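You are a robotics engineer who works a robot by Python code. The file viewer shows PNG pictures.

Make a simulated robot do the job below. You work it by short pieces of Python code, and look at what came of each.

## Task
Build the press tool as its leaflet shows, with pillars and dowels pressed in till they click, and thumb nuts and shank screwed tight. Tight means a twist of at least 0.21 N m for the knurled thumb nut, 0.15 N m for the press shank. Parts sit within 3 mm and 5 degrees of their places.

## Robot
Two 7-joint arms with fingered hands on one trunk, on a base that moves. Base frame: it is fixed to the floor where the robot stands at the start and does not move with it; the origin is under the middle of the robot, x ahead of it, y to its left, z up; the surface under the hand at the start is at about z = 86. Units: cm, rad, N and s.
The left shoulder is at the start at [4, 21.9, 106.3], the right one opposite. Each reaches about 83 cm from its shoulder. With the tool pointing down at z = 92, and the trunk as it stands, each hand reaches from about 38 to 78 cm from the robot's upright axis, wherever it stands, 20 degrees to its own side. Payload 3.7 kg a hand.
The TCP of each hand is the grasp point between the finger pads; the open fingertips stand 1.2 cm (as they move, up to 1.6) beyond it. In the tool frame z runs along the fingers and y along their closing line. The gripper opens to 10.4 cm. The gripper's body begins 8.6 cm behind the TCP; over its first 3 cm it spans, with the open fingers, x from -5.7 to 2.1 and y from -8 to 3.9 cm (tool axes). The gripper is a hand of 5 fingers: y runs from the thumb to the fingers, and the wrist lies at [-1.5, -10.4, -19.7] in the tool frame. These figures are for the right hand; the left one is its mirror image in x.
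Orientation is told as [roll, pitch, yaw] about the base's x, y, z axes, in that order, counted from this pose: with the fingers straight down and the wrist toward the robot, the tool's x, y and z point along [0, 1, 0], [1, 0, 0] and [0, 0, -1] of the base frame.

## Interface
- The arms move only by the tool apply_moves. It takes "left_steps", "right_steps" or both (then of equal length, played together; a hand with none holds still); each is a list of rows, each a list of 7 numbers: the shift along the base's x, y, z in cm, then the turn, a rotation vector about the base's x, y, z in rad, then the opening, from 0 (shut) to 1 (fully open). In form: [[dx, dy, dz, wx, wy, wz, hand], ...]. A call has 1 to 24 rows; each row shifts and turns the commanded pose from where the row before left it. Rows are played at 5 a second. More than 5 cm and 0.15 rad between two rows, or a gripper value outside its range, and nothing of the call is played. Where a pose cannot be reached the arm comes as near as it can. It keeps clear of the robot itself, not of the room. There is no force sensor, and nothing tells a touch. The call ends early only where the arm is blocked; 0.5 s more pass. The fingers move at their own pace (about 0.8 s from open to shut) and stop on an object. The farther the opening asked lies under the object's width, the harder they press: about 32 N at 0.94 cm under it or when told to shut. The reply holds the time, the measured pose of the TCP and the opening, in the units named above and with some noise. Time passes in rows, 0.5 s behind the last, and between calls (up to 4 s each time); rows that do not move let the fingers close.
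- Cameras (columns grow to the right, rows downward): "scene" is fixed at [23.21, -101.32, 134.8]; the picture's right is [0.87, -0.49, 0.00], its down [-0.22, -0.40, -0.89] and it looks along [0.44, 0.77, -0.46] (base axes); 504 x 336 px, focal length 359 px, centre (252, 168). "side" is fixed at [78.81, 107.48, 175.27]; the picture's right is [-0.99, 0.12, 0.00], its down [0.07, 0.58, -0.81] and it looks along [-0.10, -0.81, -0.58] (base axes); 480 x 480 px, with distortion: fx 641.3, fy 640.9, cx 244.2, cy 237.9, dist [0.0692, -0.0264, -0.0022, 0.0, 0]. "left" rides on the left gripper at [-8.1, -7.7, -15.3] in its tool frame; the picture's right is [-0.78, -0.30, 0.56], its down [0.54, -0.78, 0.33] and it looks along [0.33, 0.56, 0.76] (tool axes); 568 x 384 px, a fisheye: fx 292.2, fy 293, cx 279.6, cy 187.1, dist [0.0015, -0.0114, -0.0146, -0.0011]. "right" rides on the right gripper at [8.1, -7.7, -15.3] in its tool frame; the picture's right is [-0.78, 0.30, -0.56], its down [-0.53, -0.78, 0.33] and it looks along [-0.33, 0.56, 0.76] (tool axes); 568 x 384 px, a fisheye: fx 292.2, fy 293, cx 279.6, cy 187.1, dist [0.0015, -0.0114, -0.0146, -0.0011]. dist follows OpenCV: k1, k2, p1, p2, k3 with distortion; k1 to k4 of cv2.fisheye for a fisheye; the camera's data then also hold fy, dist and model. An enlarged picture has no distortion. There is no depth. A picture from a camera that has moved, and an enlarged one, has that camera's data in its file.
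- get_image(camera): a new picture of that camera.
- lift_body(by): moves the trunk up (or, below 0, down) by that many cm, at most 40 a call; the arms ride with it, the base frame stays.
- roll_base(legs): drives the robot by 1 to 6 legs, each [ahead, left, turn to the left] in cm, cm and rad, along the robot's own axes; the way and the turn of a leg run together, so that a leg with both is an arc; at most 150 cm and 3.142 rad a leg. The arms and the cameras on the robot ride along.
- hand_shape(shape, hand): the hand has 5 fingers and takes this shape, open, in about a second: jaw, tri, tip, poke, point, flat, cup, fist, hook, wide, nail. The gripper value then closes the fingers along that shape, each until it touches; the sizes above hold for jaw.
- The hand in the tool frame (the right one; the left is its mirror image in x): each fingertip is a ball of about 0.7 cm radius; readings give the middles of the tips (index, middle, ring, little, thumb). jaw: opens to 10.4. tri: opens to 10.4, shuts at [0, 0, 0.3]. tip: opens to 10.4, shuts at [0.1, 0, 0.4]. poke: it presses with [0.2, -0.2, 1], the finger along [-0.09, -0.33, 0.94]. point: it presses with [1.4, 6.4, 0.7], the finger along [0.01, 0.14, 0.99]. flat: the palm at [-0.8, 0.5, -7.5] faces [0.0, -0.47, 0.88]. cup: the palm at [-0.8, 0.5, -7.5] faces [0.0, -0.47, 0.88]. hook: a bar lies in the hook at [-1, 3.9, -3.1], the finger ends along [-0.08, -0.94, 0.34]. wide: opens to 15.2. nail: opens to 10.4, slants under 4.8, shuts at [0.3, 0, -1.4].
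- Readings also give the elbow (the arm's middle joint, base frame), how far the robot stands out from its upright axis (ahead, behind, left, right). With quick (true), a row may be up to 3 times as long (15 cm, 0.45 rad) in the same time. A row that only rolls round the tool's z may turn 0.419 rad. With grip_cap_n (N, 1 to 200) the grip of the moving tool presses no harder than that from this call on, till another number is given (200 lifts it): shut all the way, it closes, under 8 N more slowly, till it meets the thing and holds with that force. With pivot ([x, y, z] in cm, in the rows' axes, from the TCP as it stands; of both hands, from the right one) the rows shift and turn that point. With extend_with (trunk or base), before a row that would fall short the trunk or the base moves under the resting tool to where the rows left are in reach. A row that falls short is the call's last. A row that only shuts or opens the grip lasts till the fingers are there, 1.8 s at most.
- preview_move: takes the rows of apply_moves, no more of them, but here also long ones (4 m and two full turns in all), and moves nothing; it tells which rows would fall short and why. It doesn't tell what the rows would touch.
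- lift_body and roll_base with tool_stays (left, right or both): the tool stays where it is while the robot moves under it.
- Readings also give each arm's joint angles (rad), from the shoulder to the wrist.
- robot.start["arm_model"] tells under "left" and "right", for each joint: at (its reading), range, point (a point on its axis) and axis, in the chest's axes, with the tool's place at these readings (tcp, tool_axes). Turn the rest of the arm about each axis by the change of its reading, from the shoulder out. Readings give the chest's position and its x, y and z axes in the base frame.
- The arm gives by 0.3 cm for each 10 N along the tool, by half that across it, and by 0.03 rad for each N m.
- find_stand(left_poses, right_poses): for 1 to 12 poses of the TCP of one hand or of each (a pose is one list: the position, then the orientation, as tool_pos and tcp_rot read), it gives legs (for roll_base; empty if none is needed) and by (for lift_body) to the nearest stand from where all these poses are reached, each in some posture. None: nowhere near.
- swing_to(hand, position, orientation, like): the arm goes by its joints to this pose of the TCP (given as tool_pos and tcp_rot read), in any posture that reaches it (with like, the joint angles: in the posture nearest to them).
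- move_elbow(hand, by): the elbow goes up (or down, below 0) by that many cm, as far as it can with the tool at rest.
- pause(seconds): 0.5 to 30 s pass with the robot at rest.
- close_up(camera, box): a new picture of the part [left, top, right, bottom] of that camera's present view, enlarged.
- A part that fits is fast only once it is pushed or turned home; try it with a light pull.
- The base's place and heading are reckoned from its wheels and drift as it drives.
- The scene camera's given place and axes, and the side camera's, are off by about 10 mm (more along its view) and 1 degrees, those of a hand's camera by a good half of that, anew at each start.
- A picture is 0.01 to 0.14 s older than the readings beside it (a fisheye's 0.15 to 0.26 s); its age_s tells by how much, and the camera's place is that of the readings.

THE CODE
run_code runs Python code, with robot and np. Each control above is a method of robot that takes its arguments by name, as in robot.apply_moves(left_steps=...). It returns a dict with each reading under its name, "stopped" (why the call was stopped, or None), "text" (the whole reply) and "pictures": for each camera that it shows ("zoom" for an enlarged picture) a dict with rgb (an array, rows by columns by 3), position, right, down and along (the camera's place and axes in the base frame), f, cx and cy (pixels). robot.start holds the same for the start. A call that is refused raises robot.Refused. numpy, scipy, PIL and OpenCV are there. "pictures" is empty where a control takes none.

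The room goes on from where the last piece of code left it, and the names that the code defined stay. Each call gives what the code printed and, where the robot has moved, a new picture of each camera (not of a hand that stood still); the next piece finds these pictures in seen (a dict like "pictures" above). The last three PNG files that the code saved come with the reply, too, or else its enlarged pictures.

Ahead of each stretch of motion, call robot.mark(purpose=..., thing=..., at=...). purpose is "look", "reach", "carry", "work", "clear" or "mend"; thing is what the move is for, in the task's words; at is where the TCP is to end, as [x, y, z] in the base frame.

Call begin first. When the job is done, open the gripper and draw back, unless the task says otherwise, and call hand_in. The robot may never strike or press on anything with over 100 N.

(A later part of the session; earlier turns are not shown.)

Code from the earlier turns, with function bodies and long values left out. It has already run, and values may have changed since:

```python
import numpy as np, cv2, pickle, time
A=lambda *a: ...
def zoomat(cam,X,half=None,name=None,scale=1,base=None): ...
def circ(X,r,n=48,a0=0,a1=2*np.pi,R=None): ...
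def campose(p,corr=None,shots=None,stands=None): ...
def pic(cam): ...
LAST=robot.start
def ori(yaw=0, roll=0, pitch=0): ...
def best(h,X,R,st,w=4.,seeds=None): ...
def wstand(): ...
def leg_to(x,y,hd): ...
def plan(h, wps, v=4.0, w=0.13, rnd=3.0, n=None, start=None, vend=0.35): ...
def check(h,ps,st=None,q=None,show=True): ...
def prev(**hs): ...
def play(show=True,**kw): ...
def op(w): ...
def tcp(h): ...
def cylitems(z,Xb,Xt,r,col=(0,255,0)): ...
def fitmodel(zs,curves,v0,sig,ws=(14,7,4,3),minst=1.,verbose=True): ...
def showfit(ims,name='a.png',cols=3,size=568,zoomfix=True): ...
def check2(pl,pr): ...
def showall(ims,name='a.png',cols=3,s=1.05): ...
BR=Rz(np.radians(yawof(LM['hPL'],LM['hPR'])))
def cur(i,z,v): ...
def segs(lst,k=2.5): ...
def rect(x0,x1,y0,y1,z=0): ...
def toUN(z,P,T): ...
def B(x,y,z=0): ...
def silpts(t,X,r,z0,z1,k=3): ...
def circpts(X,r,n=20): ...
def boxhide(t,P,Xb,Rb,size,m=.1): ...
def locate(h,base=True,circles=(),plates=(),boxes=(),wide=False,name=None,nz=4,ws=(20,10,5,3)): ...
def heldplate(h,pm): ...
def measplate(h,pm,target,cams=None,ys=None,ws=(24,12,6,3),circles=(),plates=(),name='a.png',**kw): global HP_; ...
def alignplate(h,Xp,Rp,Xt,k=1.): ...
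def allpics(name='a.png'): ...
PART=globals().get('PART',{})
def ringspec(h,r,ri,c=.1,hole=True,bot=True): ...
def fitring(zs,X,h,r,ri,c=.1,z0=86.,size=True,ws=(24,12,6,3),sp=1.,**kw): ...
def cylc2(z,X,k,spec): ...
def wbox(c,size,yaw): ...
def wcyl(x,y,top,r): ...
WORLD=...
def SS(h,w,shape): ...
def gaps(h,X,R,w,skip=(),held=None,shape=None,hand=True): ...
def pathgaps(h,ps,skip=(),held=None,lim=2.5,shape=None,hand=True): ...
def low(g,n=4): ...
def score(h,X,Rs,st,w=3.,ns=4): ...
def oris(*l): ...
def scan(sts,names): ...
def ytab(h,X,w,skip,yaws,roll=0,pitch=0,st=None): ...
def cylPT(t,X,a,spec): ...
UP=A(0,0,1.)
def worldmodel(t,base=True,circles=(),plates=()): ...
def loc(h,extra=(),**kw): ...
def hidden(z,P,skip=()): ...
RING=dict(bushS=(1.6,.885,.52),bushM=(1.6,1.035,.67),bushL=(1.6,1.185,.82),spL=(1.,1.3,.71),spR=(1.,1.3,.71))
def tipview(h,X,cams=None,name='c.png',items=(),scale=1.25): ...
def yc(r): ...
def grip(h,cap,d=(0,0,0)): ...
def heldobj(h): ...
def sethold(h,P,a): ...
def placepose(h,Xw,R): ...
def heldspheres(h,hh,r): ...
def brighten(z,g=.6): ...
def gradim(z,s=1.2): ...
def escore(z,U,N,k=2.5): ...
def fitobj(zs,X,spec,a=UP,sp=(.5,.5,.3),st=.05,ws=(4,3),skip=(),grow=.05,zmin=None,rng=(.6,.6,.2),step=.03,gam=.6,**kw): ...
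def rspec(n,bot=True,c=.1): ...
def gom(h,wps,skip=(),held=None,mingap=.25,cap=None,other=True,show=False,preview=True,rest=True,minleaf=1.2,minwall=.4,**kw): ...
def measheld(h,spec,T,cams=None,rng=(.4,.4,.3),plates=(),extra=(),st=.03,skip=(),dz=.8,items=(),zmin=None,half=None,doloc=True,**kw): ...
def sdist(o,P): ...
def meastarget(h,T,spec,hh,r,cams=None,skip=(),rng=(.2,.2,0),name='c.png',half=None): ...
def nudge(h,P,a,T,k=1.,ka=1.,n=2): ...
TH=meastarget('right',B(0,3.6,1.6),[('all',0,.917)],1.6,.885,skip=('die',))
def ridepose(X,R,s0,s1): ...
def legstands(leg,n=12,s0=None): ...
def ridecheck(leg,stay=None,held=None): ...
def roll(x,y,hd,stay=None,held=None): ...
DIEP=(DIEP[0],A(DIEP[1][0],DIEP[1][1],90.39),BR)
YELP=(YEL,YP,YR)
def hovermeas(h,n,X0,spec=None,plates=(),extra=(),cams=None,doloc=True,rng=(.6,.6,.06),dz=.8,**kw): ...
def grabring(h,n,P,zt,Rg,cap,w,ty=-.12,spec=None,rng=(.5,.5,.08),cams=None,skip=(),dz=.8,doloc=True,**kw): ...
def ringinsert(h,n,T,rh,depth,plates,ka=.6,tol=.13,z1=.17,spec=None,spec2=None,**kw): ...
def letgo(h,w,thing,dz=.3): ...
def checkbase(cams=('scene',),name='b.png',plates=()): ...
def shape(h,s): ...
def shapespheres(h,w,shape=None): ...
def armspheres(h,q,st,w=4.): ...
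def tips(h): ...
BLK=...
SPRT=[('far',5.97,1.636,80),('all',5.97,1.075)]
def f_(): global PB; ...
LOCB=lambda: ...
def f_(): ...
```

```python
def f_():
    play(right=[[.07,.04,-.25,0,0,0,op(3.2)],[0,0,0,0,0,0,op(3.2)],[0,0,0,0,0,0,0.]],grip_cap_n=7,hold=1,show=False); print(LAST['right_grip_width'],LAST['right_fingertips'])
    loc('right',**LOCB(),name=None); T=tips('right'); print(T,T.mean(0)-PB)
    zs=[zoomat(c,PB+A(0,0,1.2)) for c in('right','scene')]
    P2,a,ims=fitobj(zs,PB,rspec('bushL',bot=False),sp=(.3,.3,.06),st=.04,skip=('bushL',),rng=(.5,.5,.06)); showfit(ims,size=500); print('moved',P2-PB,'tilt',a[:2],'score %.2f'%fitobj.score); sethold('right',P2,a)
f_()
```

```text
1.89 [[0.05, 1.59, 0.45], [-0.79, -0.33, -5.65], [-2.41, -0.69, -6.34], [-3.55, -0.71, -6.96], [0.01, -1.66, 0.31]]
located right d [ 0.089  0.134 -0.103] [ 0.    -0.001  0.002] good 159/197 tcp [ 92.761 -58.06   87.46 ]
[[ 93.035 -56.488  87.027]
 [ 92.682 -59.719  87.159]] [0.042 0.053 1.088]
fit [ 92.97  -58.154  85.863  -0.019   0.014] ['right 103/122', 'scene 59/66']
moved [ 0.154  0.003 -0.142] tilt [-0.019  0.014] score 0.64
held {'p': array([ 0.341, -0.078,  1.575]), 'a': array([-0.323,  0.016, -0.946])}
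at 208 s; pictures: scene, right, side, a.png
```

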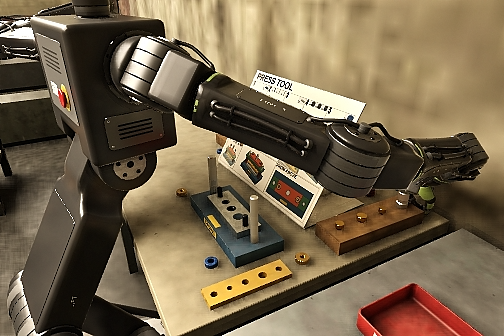

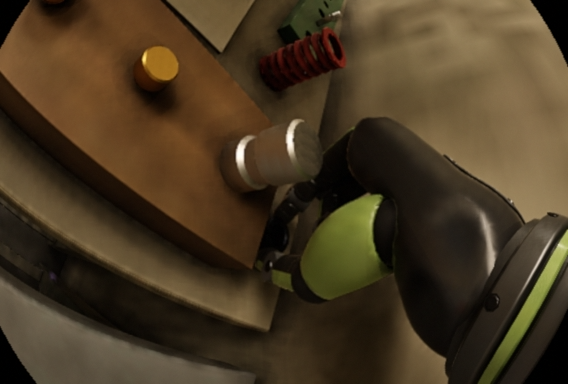

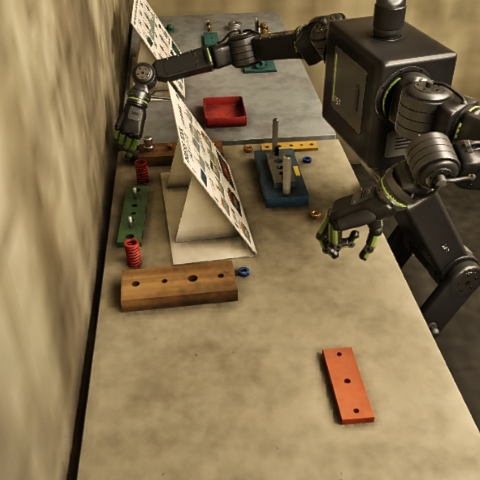

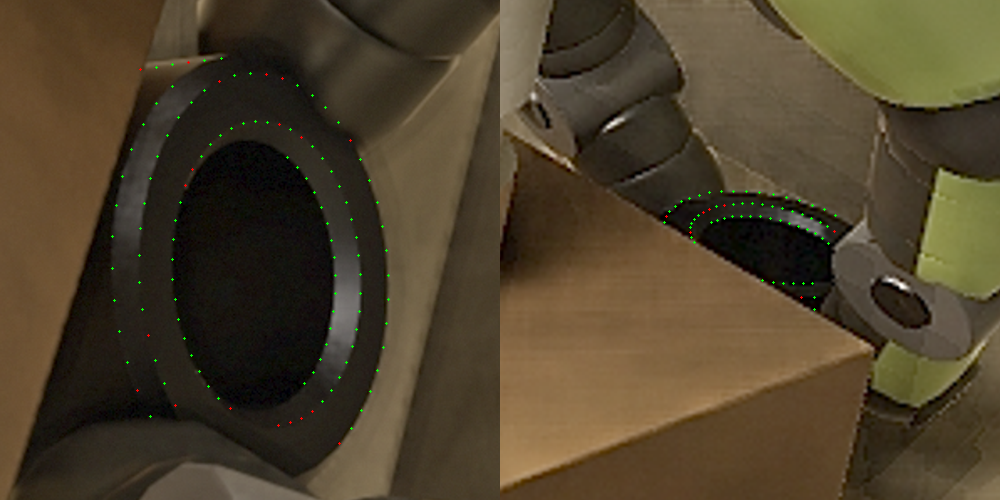

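```python
def f_():
    WORLD.pop('bushL'); X,R=tcp('right')
    robot.mark(purpose='carry',thing='large die bush',at=list(map(float,B(0,-3.1,3))))
    gom('right',[(X+A(-.1,0,3),None,None,1.5),(X+A(-.8,0,11),None,None),(A(78,-59.5,101),ori(72,-20),None),(A(62,-57,102),ori(50,-20),None)],held=heldspheres('right',1.6,1.185),rnd=4,skip=('bench',))
    measheld('right',rspec('bushL'),B(0,-3.1,1.6),plates=[DIEP,YELP],cams=('right','scene','side'),name=None,st=.1)
f_()
```

```text
right 14 rows {'leaf': (5.65, 8), 'wall': (1.15, 0), 'chest': (15.16, 14), 'armz': (101.48, 0), '-err': (-0.94, 14), 'jm': (0.0, 13)} q [ 0.855  2.283 -1.276  2.513  1.73  -0.336 -0.638] elb [ 28.167 -71.89  135.52 ]
gaps right {'blockB': (0.92, 0), 'wall': (1.13, 0), 'shank': (1.43, 0)}
arm-arm (32.2, 0)
preview: ['right hand would fall short: row 13, 14 (row 13: joint 4 at its end (1 is at the shoulder); short by 0.5 cm and 0.017 rad; the last pose is in reach with the trunk moved by -10.0 cm; with extend_with the robot looks for a place from which the rows are in reach)']
Traceback (most recent call last):
  File "code145", line 6, in <module>
    f_()
    ~~^^
  File "code145", line 4, in f_
    gom('right',[(X+A(-.1,0,3),None,None,1.5),(X+A(-.8,0,11),None,None),(A(78,-59.5,101),ori(72,-20),None),(A(62,-57,102),ori(50,-20),None)],held=heldspheres('right',1.6,1.185),rnd=4,skip=('bench',))
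    ~~~^^^^^^^^^^^^^^^^^^^^^^^^^^^^^^^^^^^^^^^^^^^^^^^^^^^^^^^^^^^^^^^^^^^^^^^^^^^^^^^^^^^^^^^^^^^^^^^^^^^^^^^^^^^^^^^^^^^^^^^^^^^^^^^^^^^^^^^^^^^^^^^^^^^^^^^^^^^^^^^^^^^^^^^^^^^^^^^^^^^^^^^^^^^^^^^^
AssertionError: out of reach
at 208 s; pictures: scene, side
```

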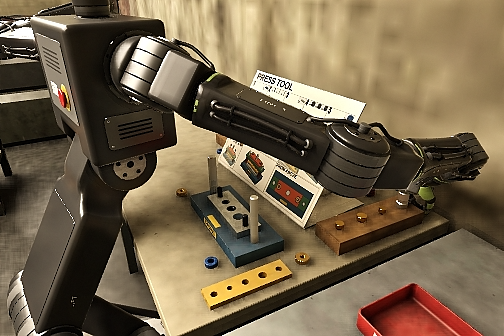

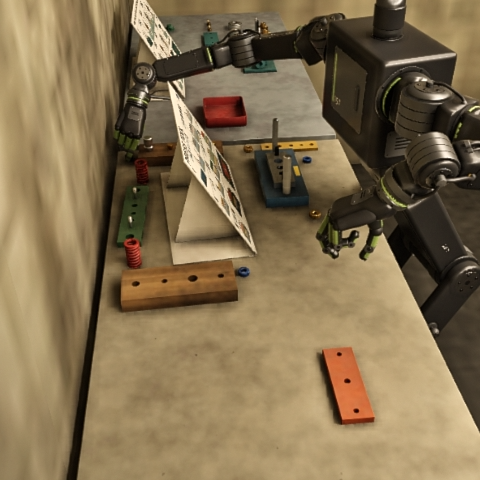

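```python
def f_():
    X,R=tcp('right')
    gom('right',[(X+A(-.1,0,3),None,None,1.5),(X+A(-.8,0,11),None,None),(A(78,-59.5,100.5),ori(72,-20),None),(A(66,-57.5,100.5),ori(56,-20),None)],held=heldspheres('right',1.6,1.185),rnd=4,skip=('bench',))
    measheld('right',rspec('bushL'),B(0,-3.1,1.6),plates=[DIEP,YELP],cams=('right','scene','side'),name=None,st=.1)
    ridecheck(leg_to(17,-15,np.radians(-33)),'right')
f_()
```

```text
right 13 rows {'leaf': (5.64, 8), 'wall': (1.15, 0), 'chest': (15.61, 0), 'armz': (101.48, 0), '-err': (-0.02, 0), 'jm': (0.1, 13)} q [ 0.792  2.131 -1.214  2.409  1.687 -0.346 -0.665] elb [ 32.331 -73.863 133.654]
gaps right {'blockB': (0.92, 0), 'wall': (1.13, 0), 'shank': (1.43, 0)}
arm-arm (32.2, 0)
preview: ['every row is in reach']
at [ 65.848 -57.764 100.64 ] want [ 66.  -57.5 100.5] q [0.86, 2.135, -1.234, 2.41, 1.703, -0.401, -0.675] w 1.89
located right d [ 0.12   0.091 -0.039] [0.    0.002 0.   ] good 222/235 tcp [ 65.968 -57.673 100.601]
fit [ 65.984 -57.874  99.1     0.001   0.027] ['right 120/143', 'scene 45/51', 'side 57/60']
held {'p': array([ 0.391, -0.153,  1.455]), 'a': array([-0.326,  0.019, -0.945])}
off [ 14.198 -14.15    8.724] tilt [0.001 0.027] score 0.77
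left ends [ 64.08    6.405 110.015] {'jm': 4.01, 'err': 5.0, 'leaf': 13.96, 'aleaf': 14.0, 'armz': 16.78}
right ends [ 65.968 -57.673 100.601] {'jm': 1.1, 'err': 4.88, 'armz': 7.39, 'aleaf': 8.44, 'leaf': 8.45}
at 213 s; pictures: scene, right, side, a.png
```

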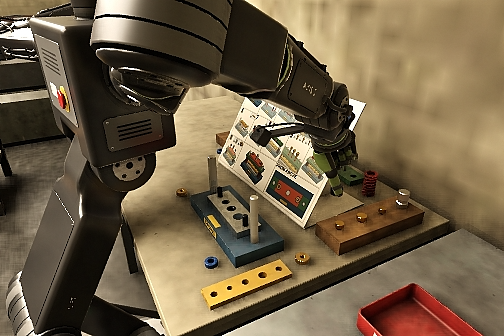

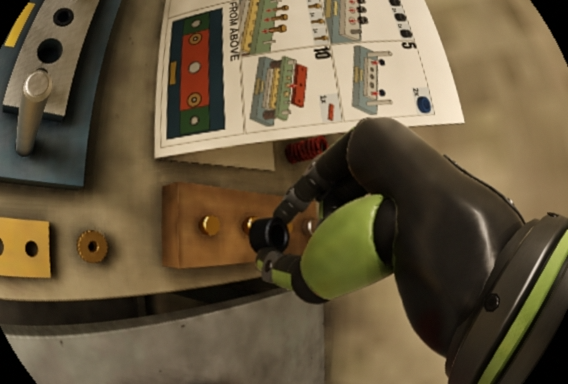

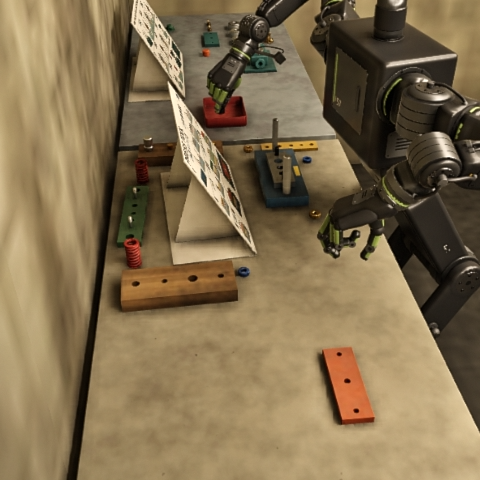

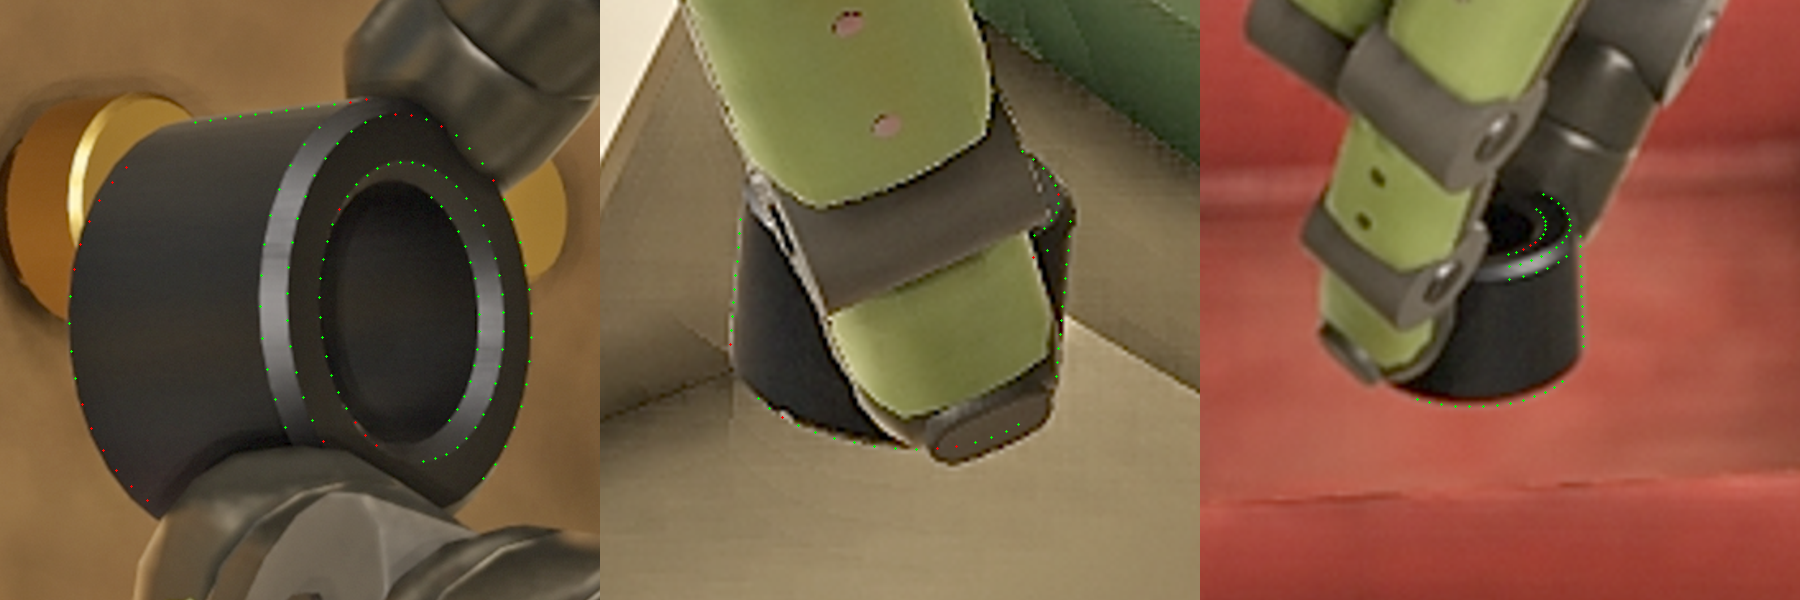

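```python
def f_():
    roll(17,-15,-33,stay='right')
    loc('right',plates=[DIEP,YELP],wide=True,nz=5); print(wstand())
    for y in(-20,-10,0,10,20,30):
        Xp,Rp=placepose('right',B(0,-3.1,1.3),ori(y,-20)); print(y,low(gaps('right',Xp,Rp,3.2,skip=('die','base')),3),best('right',Xp,Rp,wstand())[0])
f_()
```

```text
leg [-15.574   6.001  -0.736]
left ends [ 64.08    6.405 110.015] {'jm': 4.01, 'err': 5.0, 'leaf': 13.96, 'aleaf': 14.0, 'armz': 16.78}
right ends [ 65.968 -57.673 100.601] {'jm': 1.1, 'err': 4.88, 'armz': 7.39, 'aleaf': 8.44, 'leaf': 8.45}
t 218.9 stopped None chest [17.53, -14.83, 122.16]
  left [64.23, 7.59, 109.86] [0.0, -0.002, -1.124] w 3.23 q [1.62, 2.039, -1.333, 2.115, 1.995, -1.243, -0.489] elb [36.8, 33.29, 122.17]
  right [66.92, -56.75, 100.64] [-0.352, 0.002, 0.993] w 1.86 q [1.262, 0.394, -1.0, 1.056, 1.503, -1.197, -1.18] elb [28.06, -59.87, 114.17]
stand [ 17.155 -15.039 122.16   -0.559] -32.01954751159103
wide [0.844 0.    0.1   0.2  ]
located right d [-0.017 -0.071  0.012] [ 0.     0.001 -0.006] good 223/226 tcp [ 66.51  -57.178 100.54 ]
 stand [-0.336 -0.468 -0.007]
[ 17.293 -15.012 122.16   -0.565]
-20 {'PL': 2.16, 'DR': 2.3, 'PR': 2.44} 4.145143349298097
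-10 {'DR': 2.68, 'PR': 2.9, 'PL': 3.7} 4.669831408985439
0 {'DR': 2.79, 'PR': 3.46, 'bench': 4.55} 4.3257897796820854
10 {'DR': 2.45, 'PR': 3.88, 'bench': 4.55} 4.1509652323955
20 {'DR': 2.09, 'PR': 4.08, 'bench': 4.55} 4.15751868277209
30 {'DR': 1.72, 'PR': 4.28, 'bench': 4.55} 4.344660070646857
at 219 s; pictures: scene, right, left, side, b.png
```

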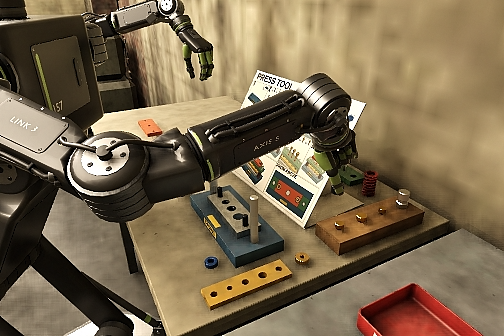

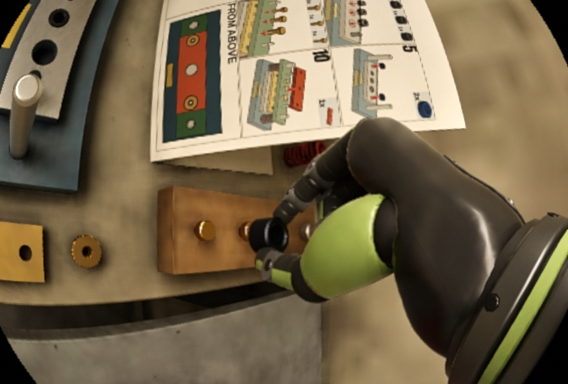

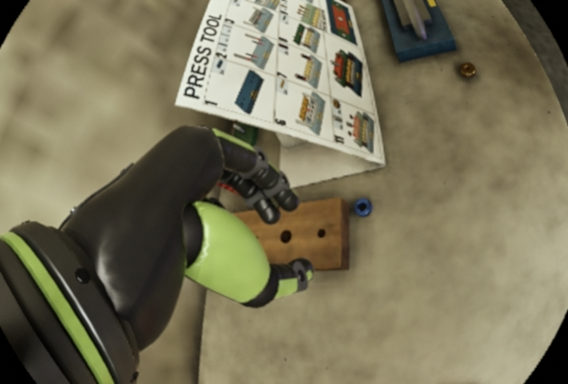

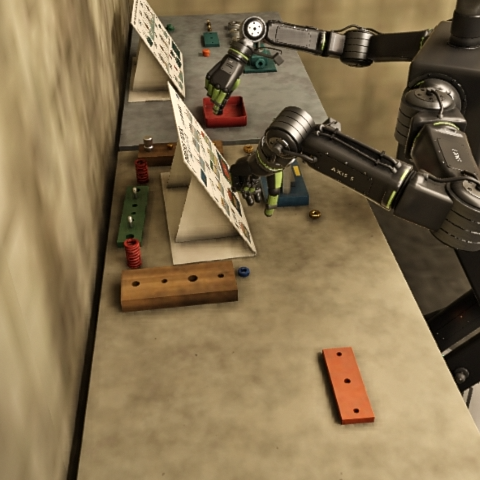

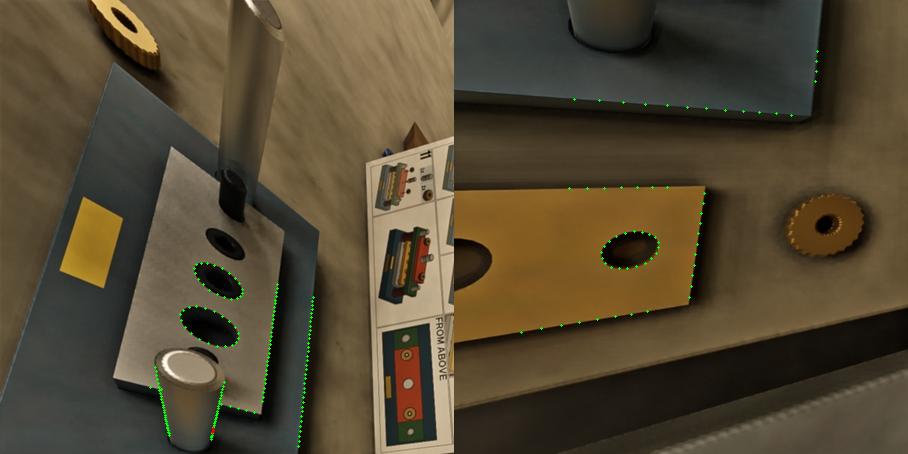

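```python
def f_():
    global TH
    X,R=tcp('right'); T=DIEP[1]+BR@A(0,-3.1,0); Xp,Rp=placepose('right',T+A(0,0,.7),ori(0,-20))
    robot.mark(purpose='carry',thing='large die bush',at=list(map(float,Xp-A(0,0,1.0))))
    gom('right',[(A(57.5,-49,101.5),ori(22,-20),None),(Xp+A(0,0,6),Rp,None),(Xp,None,None,3)],held=heldspheres('right',1.6,1.185),rnd=4,skip=('bench',))
    measheld('right',rspec('bushL'),T,plates=[DIEP],items=[('loop',circ(T,1.217),(255,255,0))],name=None)
    TH=meastarget('right',T,[('all',0,1.217)],1.6,1.185,skip=('die',))
f_()
```

```text
right 12 rows {'leaf': (7.76, 0), 'wall': (26.8, 0), 'chest': (10.39, 0), 'armz': (100.81, 12), '-err': (-0.02, 12), 'jm': (0.38, 9)} q [ 0.971  0.515 -1.305  2.092  0.393 -1.538  0.722] elb [ 21.652 -60.041 106.614]
gaps right {'die': (0.71, 12), 'DR': (1.66, 11), 'base': (2.31, 12)}
arm-arm (28.8, 9)
preview: ['every row is in reach']
at [ 51.817 -43.614  92.708] want [ 51.961 -43.675  92.596] q [0.953, 0.51, -1.274, 2.1, 0.389, -1.555, 0.696] w 1.84
located right d [ 0.123 -0.051 -0.014] [-0.    -0.001 -0.002] good 282/321 tcp [ 51.94  -43.665  92.694]
fit [ 51.827 -43.757  91.14   -0.014  -0.002] ['right 111/143', 'scene 142/157']
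held {'p': array([ 0.418, -0.142,  1.497]), 'a': array([-0.327,  0.005, -0.945])}
off [-0.009  0.023  0.75 ] tilt [-0.014 -0.002] score 0.64
fit [ 51.84  -43.756  90.377  -0.     -0.001] ['right 24/28', 'scene 22/24']
target d [ 0.003  0.024 -0.013] off [-0.013 -0.001  0.763]
at 223 s; pictures: scene, right, side, a.png, c.png
```

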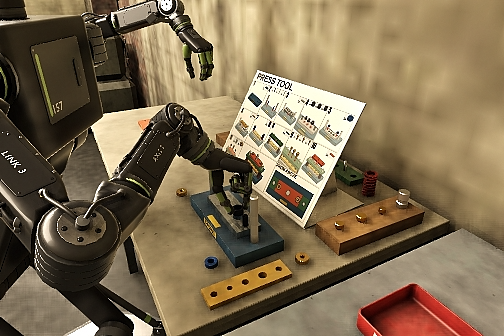

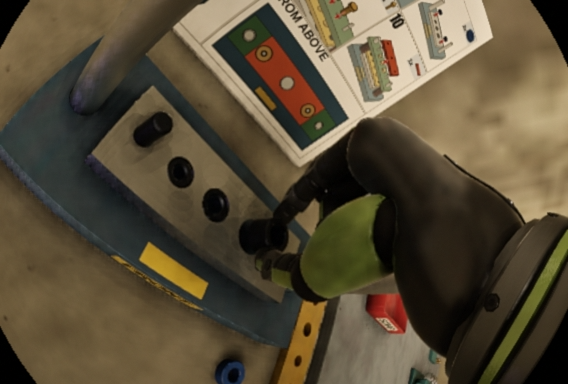

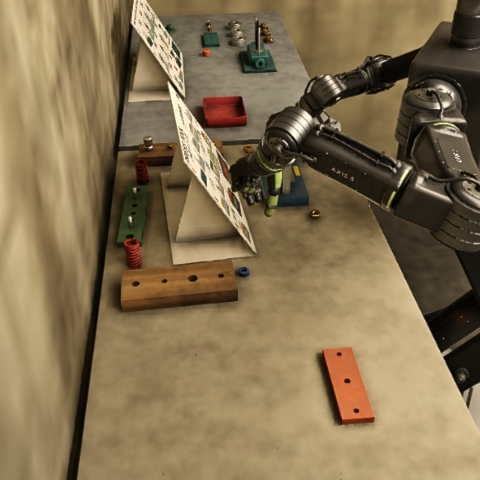

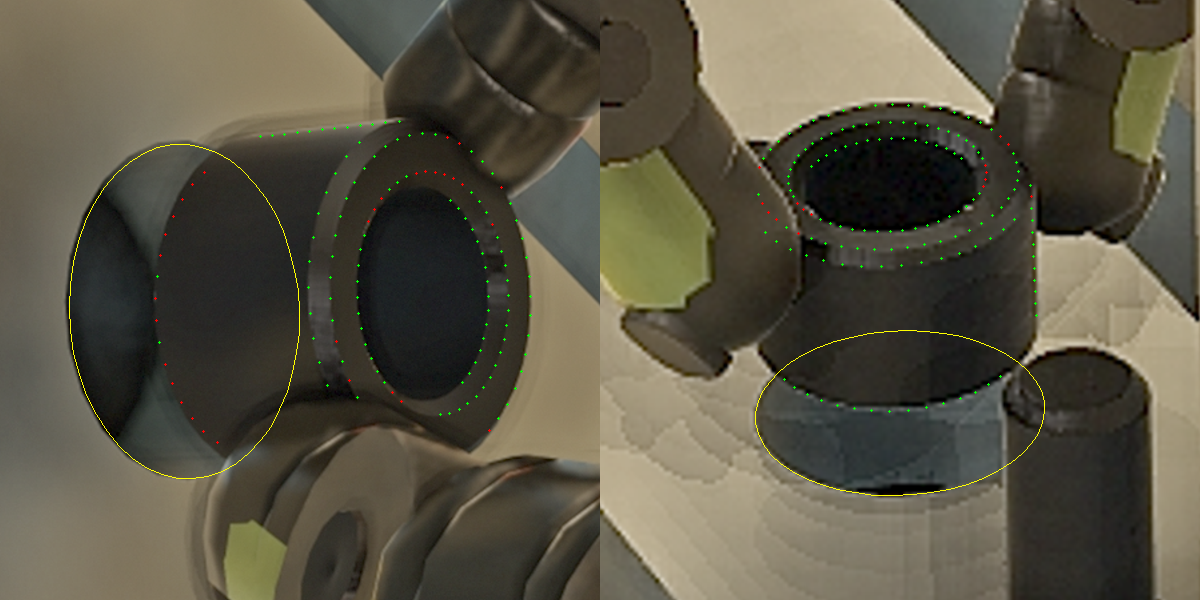

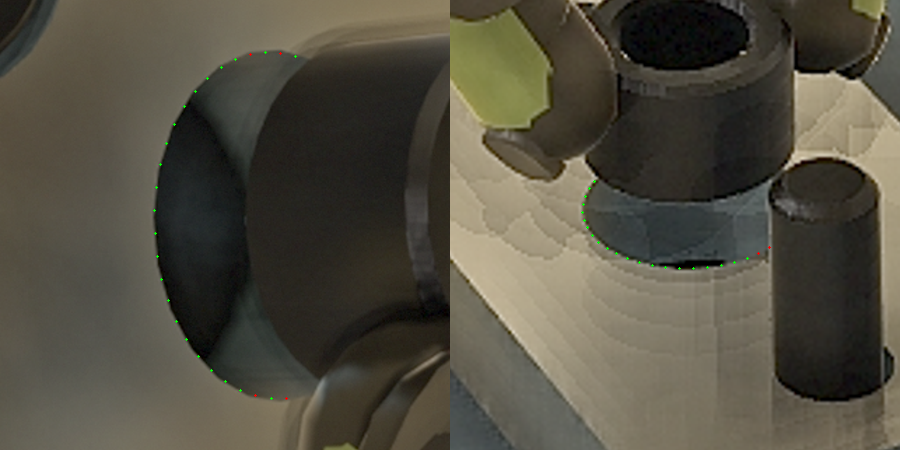

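```python
ringinsert('right','bushL',TH,1.217,.4,[DIEP],ka=0,z1=.17)
```

```text
located right d [ 0.081 -0.041  0.012] [ 0. -0. -0.] good 265/306 tcp [ 51.916 -43.662  92.127]
fit [ 51.787 -43.767  90.597  -0.005  -0.001] ['right 114/141', 'scene 132/155']
held {'p': array([ 0.398, -0.159,  1.479]), 'a': array([-0.326,  0.014, -0.945])}
off [-0.053 -0.011  0.22 ] tilt [-0.005 -0.001] score 0.65
located right d [ 0.129 -0.069 -0.076] [ 0.002 -0.     0.002] good 239/290 tcp [ 51.955 -43.612  91.514]
fit [ 51.837 -43.737  89.995   0.003  -0.001] ['right 98/126', 'scene 120/137']
held {'p': array([ 0.375, -0.145,  1.475]), 'a': array([-0.326,  0.021, -0.945])}
off [-0.003  0.019 -0.382] tilt [ 0.003 -0.001] score 0.65
at 226 s; pictures: scene, right, side, a.png
```

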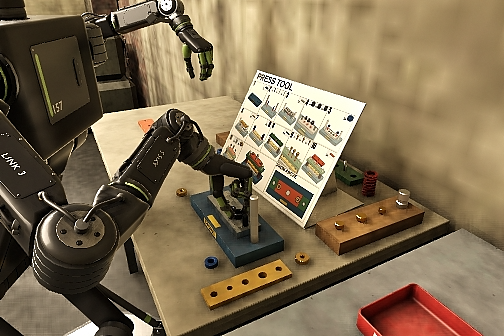

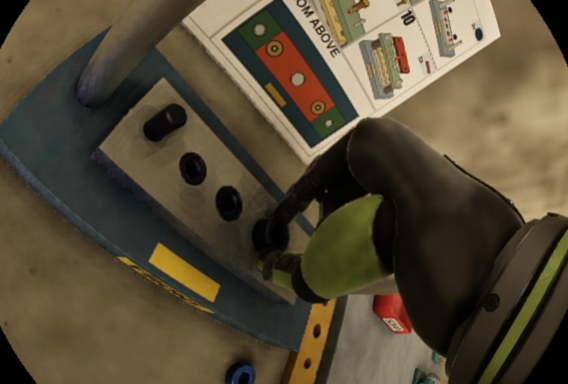

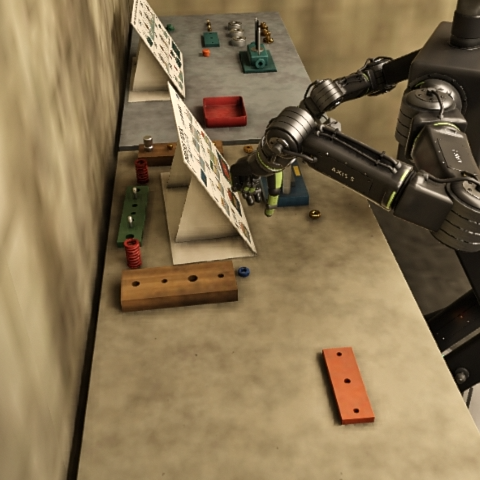

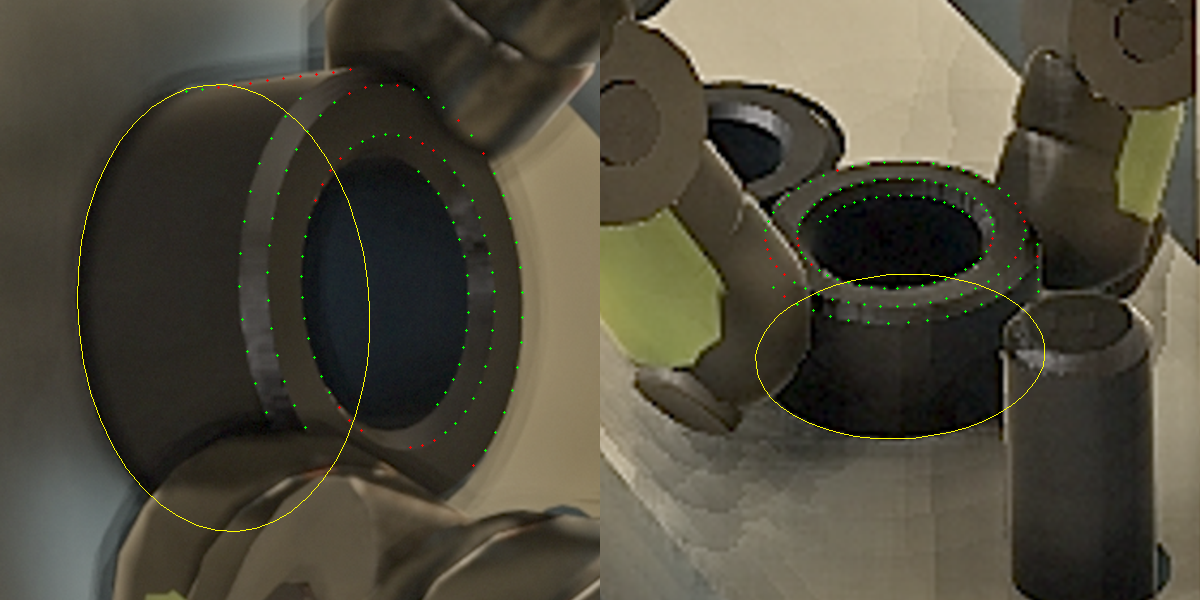

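```python
letgo('right',3.4,'large die bush')
tipview('right',TH,('right','scene'),items=[('loop',circ(TH,1.217),(255,255,0))],name='a.png',scale=1.3)
print('spR'); ytab('right',(42.44,-50.14,86.85),3.8,('spR',),range(-40,101,20))
print('place'); ytab('right',B(0,6.6,1.6+.85),3.6,('die','DL'),range(-40,21,10))
print('spL'); ytab('left',(66.67,-2.09,86.85),3.8,('spL',),range(-130,-50,10))
print('place'); ytab('left',B(0,-6.6,1.6+.85),3.6,('die','DR'),range(-30,31,10))
```

```text
spR
   -40 {'base': -0.25, 'yellow': 2.74, 'die': 3.33} arm 2.8
   -20 {'base': -0.54, 'die': 2.26, 'yellow': 3.55} arm 2.8
   0 {'base': -0.46, 'die': 1.92, 'PR': 3.82} arm 3.4
   20 {'base': -0.53, 'die': 1.98, 'PR': 3.82} arm 4.5
   40 {'base': -0.19, 'die': 2.11, 'PR': 2.54} arm 5.8
   60 {'base': 0.53, 'die': 1.56, 'PR': 2.13} arm 7.3
   80 {'die': 1.02, 'base': 1.53, 'yellow': 2.05} arm 8.1
   100 {'die': 1.71, 'base': 1.94, 'yellow': 2.08} arm 5.8
place
   -40 {'PL': 1.17, 'base': 1.74, 'DR': 7.36} arm 2.1
   -30 {'base': 1.74, 'PL': 1.77, 'DR': 7.18} arm 3.3
   -20 {'base': 1.74, 'PL': 2.06, 'DR': 7.24} arm 4.5
   -10 {'base': 1.74, 'PL': 2.09, 'DR': 7.53} arm 4.3
   0 {'base': 1.74, 'PL': 1.94, 'DR': 8.02} arm 4.3
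   10 {'PL': 1.48, 'base': 1.74, 'DR': 8.67} arm 4.5
   20 {'PL': 0.97, 'base': 1.74, 'DR': 9.04} arm 4.9
spL
   -130 {'rack': -0.87, 'leaf': -0.08, 'foot': 2.57} arm -0.1
   -120 {'rack': -0.36, 'leaf': 0.42, 'foot': 2.39} arm 0.4
   -110 {'rack': 0.2, 'leaf': 0.89, 'foot': 2.3} arm 0.9
   -100 {'rack': 0.81, 'leaf': 1.47, 'foot': 2.28} arm 1.5
   -90 {'leaf': 1.38, 'rack': 1.43, 'foot': 2.36} arm 1.4
   -80 {'rack': 1.03, 'leaf': 1.4, 'foot': 2.31} arm 1.4
   -70 {'rack': 0.57, 'leaf': 1.51, 'foot': 2.28} arm 1.5
   -60 {'rack': 0.11, 'leaf': 1.64, 'foot': 2.33} arm 1.6
place
   -30 {'PR': 0.76, 'base': 1.74, 'spR': 7.46} arm 4.4
   -20 {'PR': 1.3, 'base': 1.74, 'spR': 7.16} arm 3.4
   -10 {'base': 1.74, 'PR': 1.78, 'spR': 6.92} arm 2.5
   0 {'base': 1.74, 'PR': 2.16, 'spR': 6.74} arm 1.7
   10 {'base': 1.74, 'PR': 2.22, 'spR': 6.64} arm 1.2
   20 {'base': 1.74, 'PR': 2.18, 'spR': 6.62} arm 1.0
   30 {'base': 1.74, 'PR': 1.85, 'spR': 6.68} arm 0.9
at 228 s; pictures: scene, right, side, a.png
```

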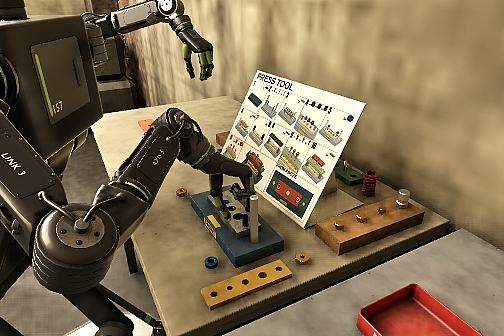

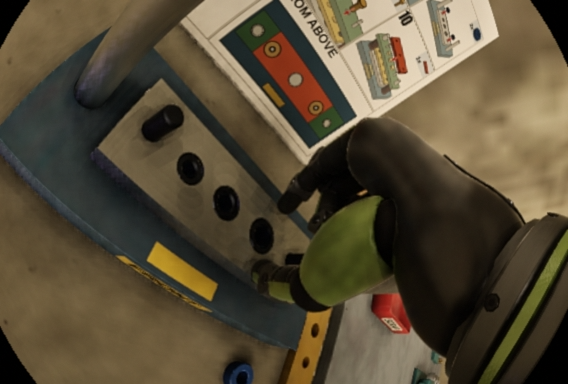

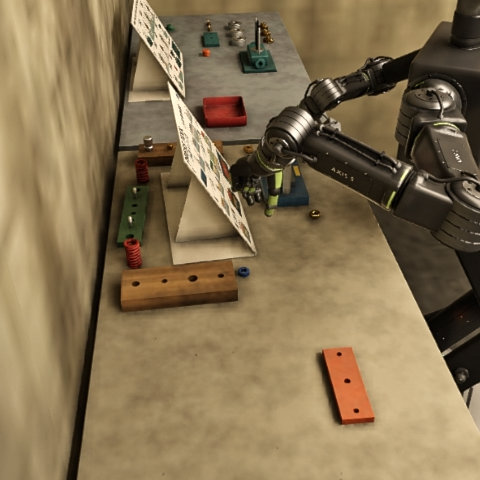

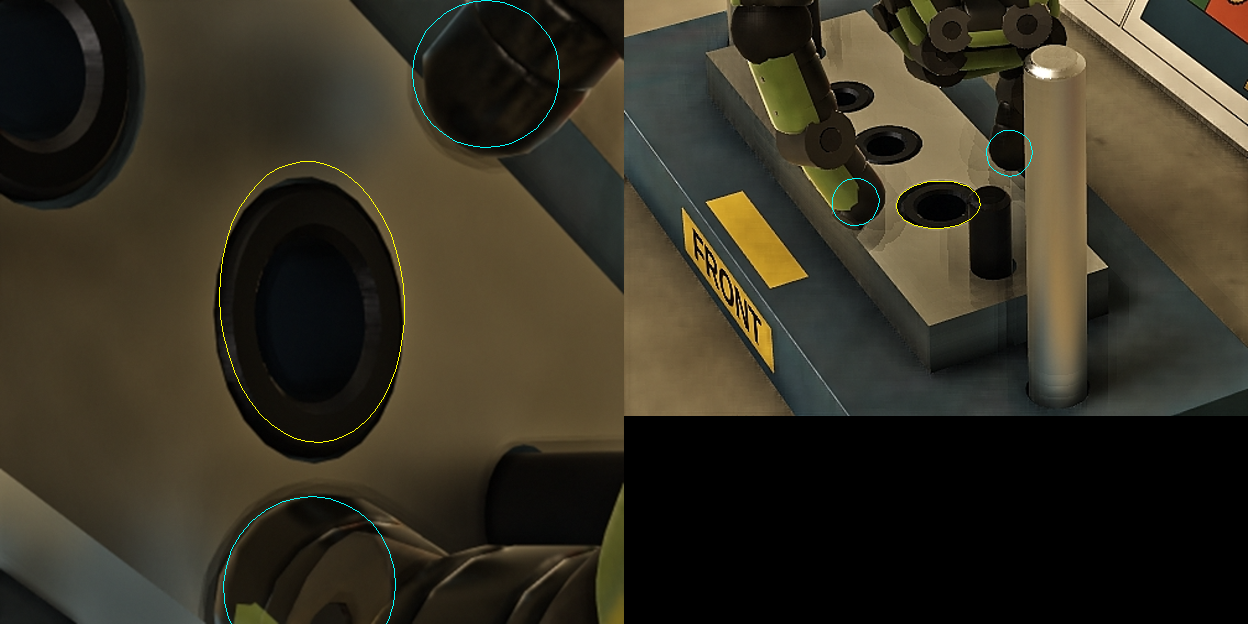

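```python
src='''
def gob(wl,wr,skip=(),held={},mingap=.25,cap=None,rest=True,minleaf=1.0,**kw):
    n=max(len(plan('left',wl,**kw)),len(plan('right',wr,**kw)))-1; P=dict(left=plan('left',wl,n=n,**kw),right=plan('right',wr,n=n,**kw))
    for h,ps in P.items():
        check(h,ps); w=check.worst; g=pathgaps(h,ps,skip,held.get(h))
        assert w['leaf'][0]>minleaf and w['wall'][0]>.4 and all(v[0]>mingap for k,v in g.items() if v[1]>.9 and k!='bench'),'too near'
    assert check2(P['left'],P['right'])>1.5
    if n>3: assert prev(**P)
    play(**P,show=False,rest=rest,**({'grip_cap_n':cap} if cap else {}))
    for h in P: print(h,'at',tcp(h)[0],'want',P[h][-1][0],'q',LAST[h+'_joint angles'])
'''
open('lib17.py','a').write(src); exec(src)
def f_():
    global PR_,PL_
    X,R=tcp('right'); robot.mark(purpose='reach',thing='blue spacers',at=[42.44,-50.14,87.15])
    Rr=ori(88,0,-2); Xr=A(42.44,-50.14,87.15); Rl=ori(-88,0,-2); Xl=A(66.67,-2.09,87.15)
    gom('right',[(X+A(-.5,0,4),None,None),(A(45,-45,98),ori(35,-8),None),(Xr+A(0,0,9),Rr,None)],rnd=4,rest=False)
    shape('right','tri')
    gob([(Xl+A(0,.6,9),Rl,op(3.8)),(Xl+A(0,.3,1.6),None,None,3)],[(Xr+A(0,0,5),Rr,op(3.8)),(Xr+A(0,0,1.6),None,None,3)],rnd=3)
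    PR_=hovermeas('right','spR',A(42.44,-50.14,86),plates=[DIEP,YELP],dz=.5)
f_()
```

```text
right 16 rows {'leaf': (10.64, 0), 'wall': (42.15, 0), 'chest': (10.65, 0), 'armz': (99.84, 0), '-err': (-0.01, 16), 'jm': (0.27, 5)} q [ 1.085  0.821 -1.102  1.676  1.919 -1.529 -1.313] elb [ 14.611 -65.026 112.369]
gaps right {'die': (0.33, 0), 'base': (1.93, 0)}
arm-arm (29.5, 2)
preview: ['every row is in reach']
at [ 42.304 -50.068  96.359] want [ 42.44 -50.14  96.15] q [1.077, 0.82, -1.086, 1.686, 1.916, -1.532, -1.304] w 3.69
tri 10.04 [[0.89, 5.63, 0.45], [-0.89, 5.32, 0.43], [-2.5, -0.62, -5.59], [-3.76, -0.78, -6.19], [0.02, -5.91, 0.21]]
left 9 rows {'leaf': (1.69, 9), 'wall': (26.25, 6), 'chest': (17.54, 0), 'armz': (103.1, 9), '-err': (-0.01, 0), 'jm': (0.39, 1)} q [ 1.428  1.614 -1.918  1.896  2.086 -0.651 -1.105] elb [ 49.764  28.311 121.456]
gaps left {'rack': (1.17, 8.3), 'spL': (1.18, 9), 'bench': (1.66, 9), 'leaf': (1.69, 9)}
right 9 rows {'leaf': (17.91, 9), 'wall': (49.14, 4), 'chest': (13.61, 9), 'armz': (103.1, 9), '-err': (-0.01, 7), 'jm': (0.47, 0)} q [ 0.96   0.787 -1.14   1.591  1.829 -1.439 -1.439] elb [ 14.359 -63.87  109.487]
gaps right {'spR': (1.17, 9), 'bench': (1.66, 9), 'base': (2.09, 9), 'die': (2.43, 9)}
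arm-arm (32.2, 0)
preview: ['every row is in reach']
left at [66.563 -2.039 88.821] want [66.67 -1.79 88.75] q [1.367, 1.62, -1.857, 1.894, 2.098, -0.651, -1.117]
right at [ 42.475 -50.377  88.63 ] want [ 42.44 -50.14  88.75] q [0.955, 0.782, -1.126, 1.595, 1.813, -1.447, -1.428]
located right d [0.004 0.032 0.017] [ 0.    -0.003  0.   ] good 162/180 tcp [ 42.48  -50.345  88.646]
fit [ 42.467 -50.136  86.056  -0.009  -0.003] ['right 103/162', 'scene 97/101']
spR [ 42.467 -50.136  86.056] d [0.027 0.004 0.056] in tool [0.025 0.134 2.596] score 0.74
at 235 s; pictures: scene, right, left, side, b.png, a.png
```

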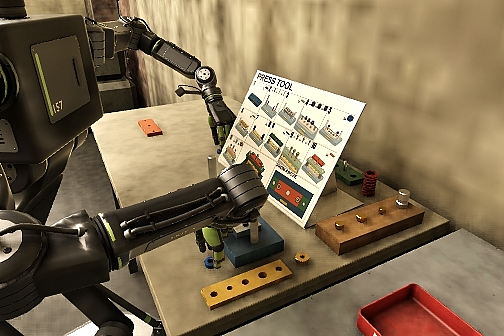

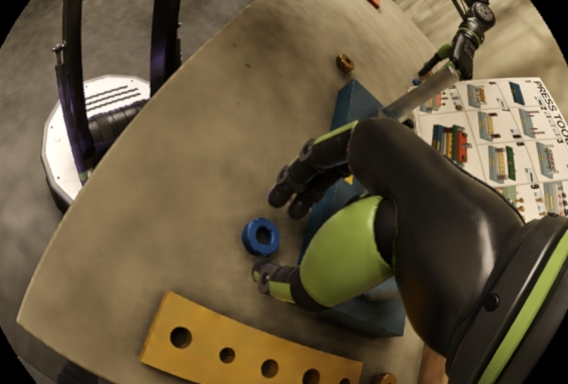

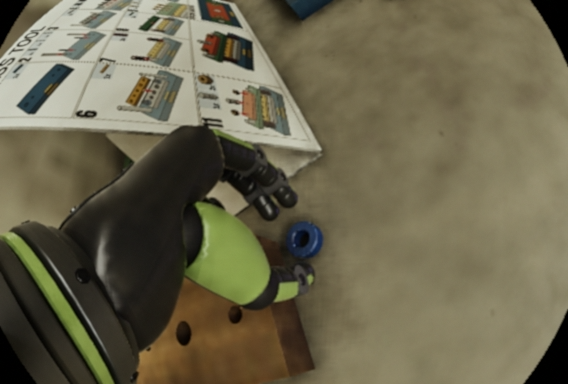

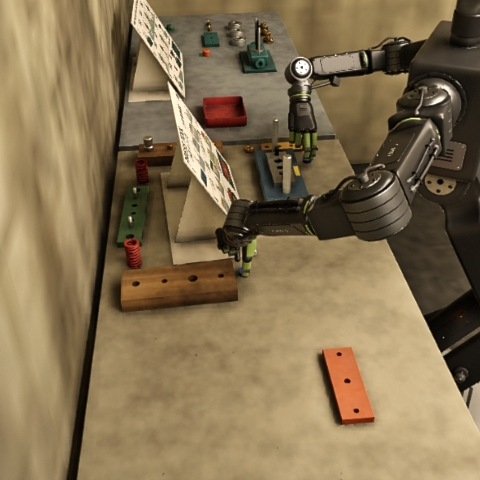

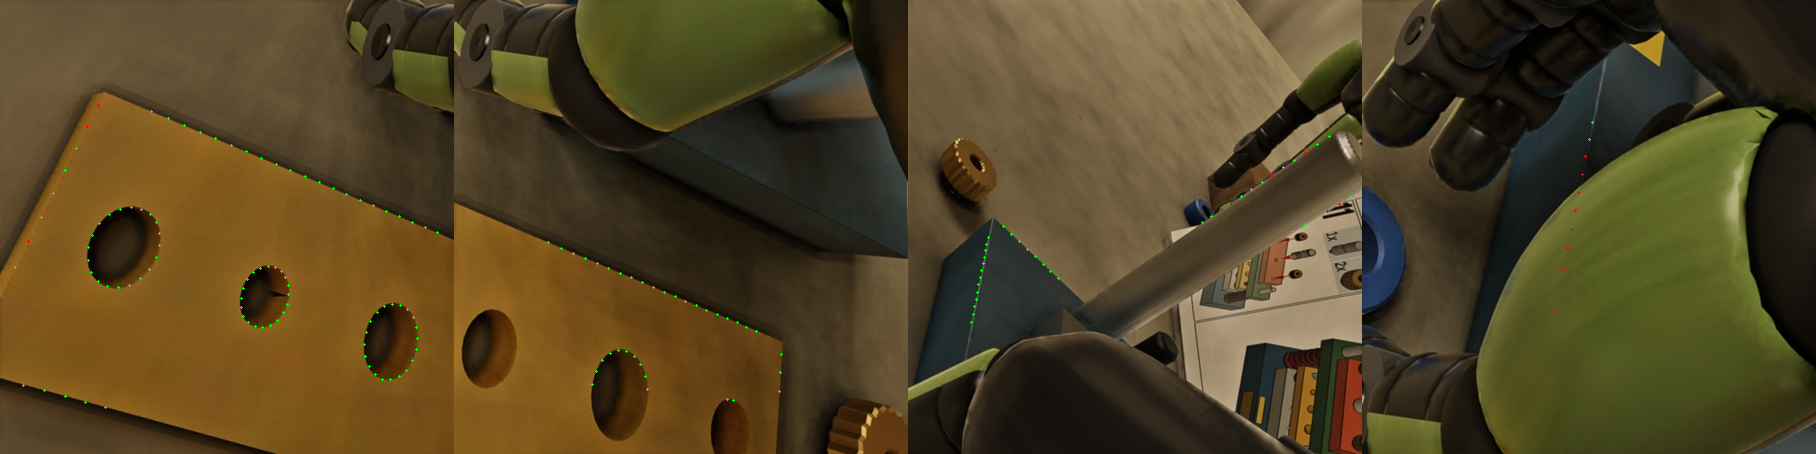

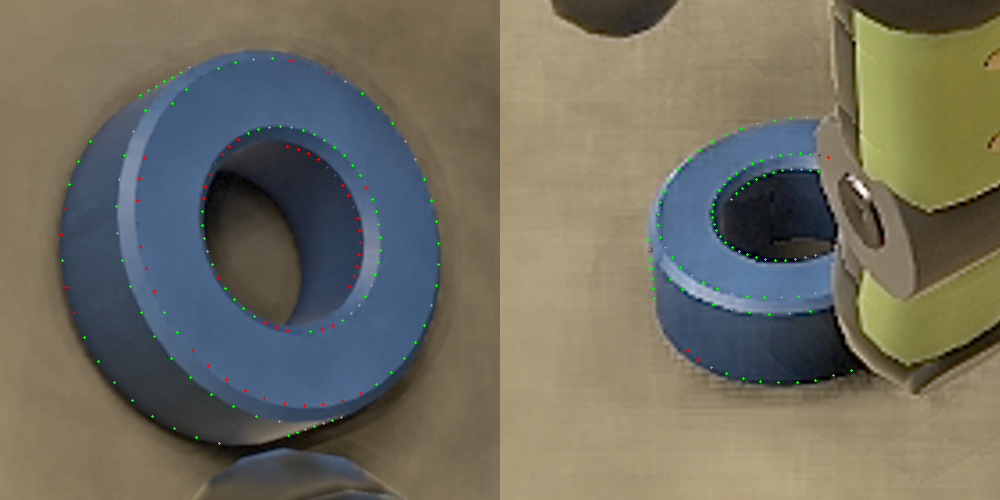

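```python
RING.update(spL=(1.,1.3,.72),spR=(1.,1.3,.72))
def rspec(n,bot=True,c=None):
    c=c or (.08 if n.startswith('sp') else .1)
    h,r,ri=RING[n]; s=[('all',h,r-c),('near',h-c,r,60),('all',h,ri),('far',h-c,ri-c,60),('sil',c+.05,h-c-.05,r)]
    return s+([('bot',0,r,c,60)] if bot else [])
RACK=[(A(69.1,-3.155,89.18),A(69.04,6.84,89.18)),(A(69.04,6.84,89.18),A(93.05,6.97,89.18)),(A(69.1,-3.155,89.18),A(93.13,-3.03,89.18))]
def f_():
    global PL_,PR_
    PR_=hovermeas('right','spR',A(42.44,-50.14,86),doloc=False,dz=.5,rng=(.2,.2,.03))
    loc('left',circles=['rk1','rk2'],extra=[RACK])
    PL_=hovermeas('left','spL',A(66.67,-2.09,86),doloc=False,dz=.5,cams=('left','side'))
    tipview('left',PL_+A(0,0,1.5))
f_()
```

```text
fit [ 42.472 -50.126  86.016  -0.002  -0.001] ['right 145/162', 'scene 100/101']
spR [ 42.472 -50.126  86.016] d [0.032 0.014 0.016] in tool [0.02  0.142 2.636] score 0.80
located left d [0.121 0.002 0.084] [ 0.001 -0.    -0.001] good 9/9 tcp [66.683 -2.038 88.904]
fit [66.639 -2.216 86.075 -0.004  0.005] ['left 154/162', 'side 35/66']
spL [66.639 -2.216 86.075] d [-0.031 -0.126  0.075] in tool [-0.052  0.079  2.834] score 0.71
at 235 s; pictures: b.png, a.png, c.png
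```

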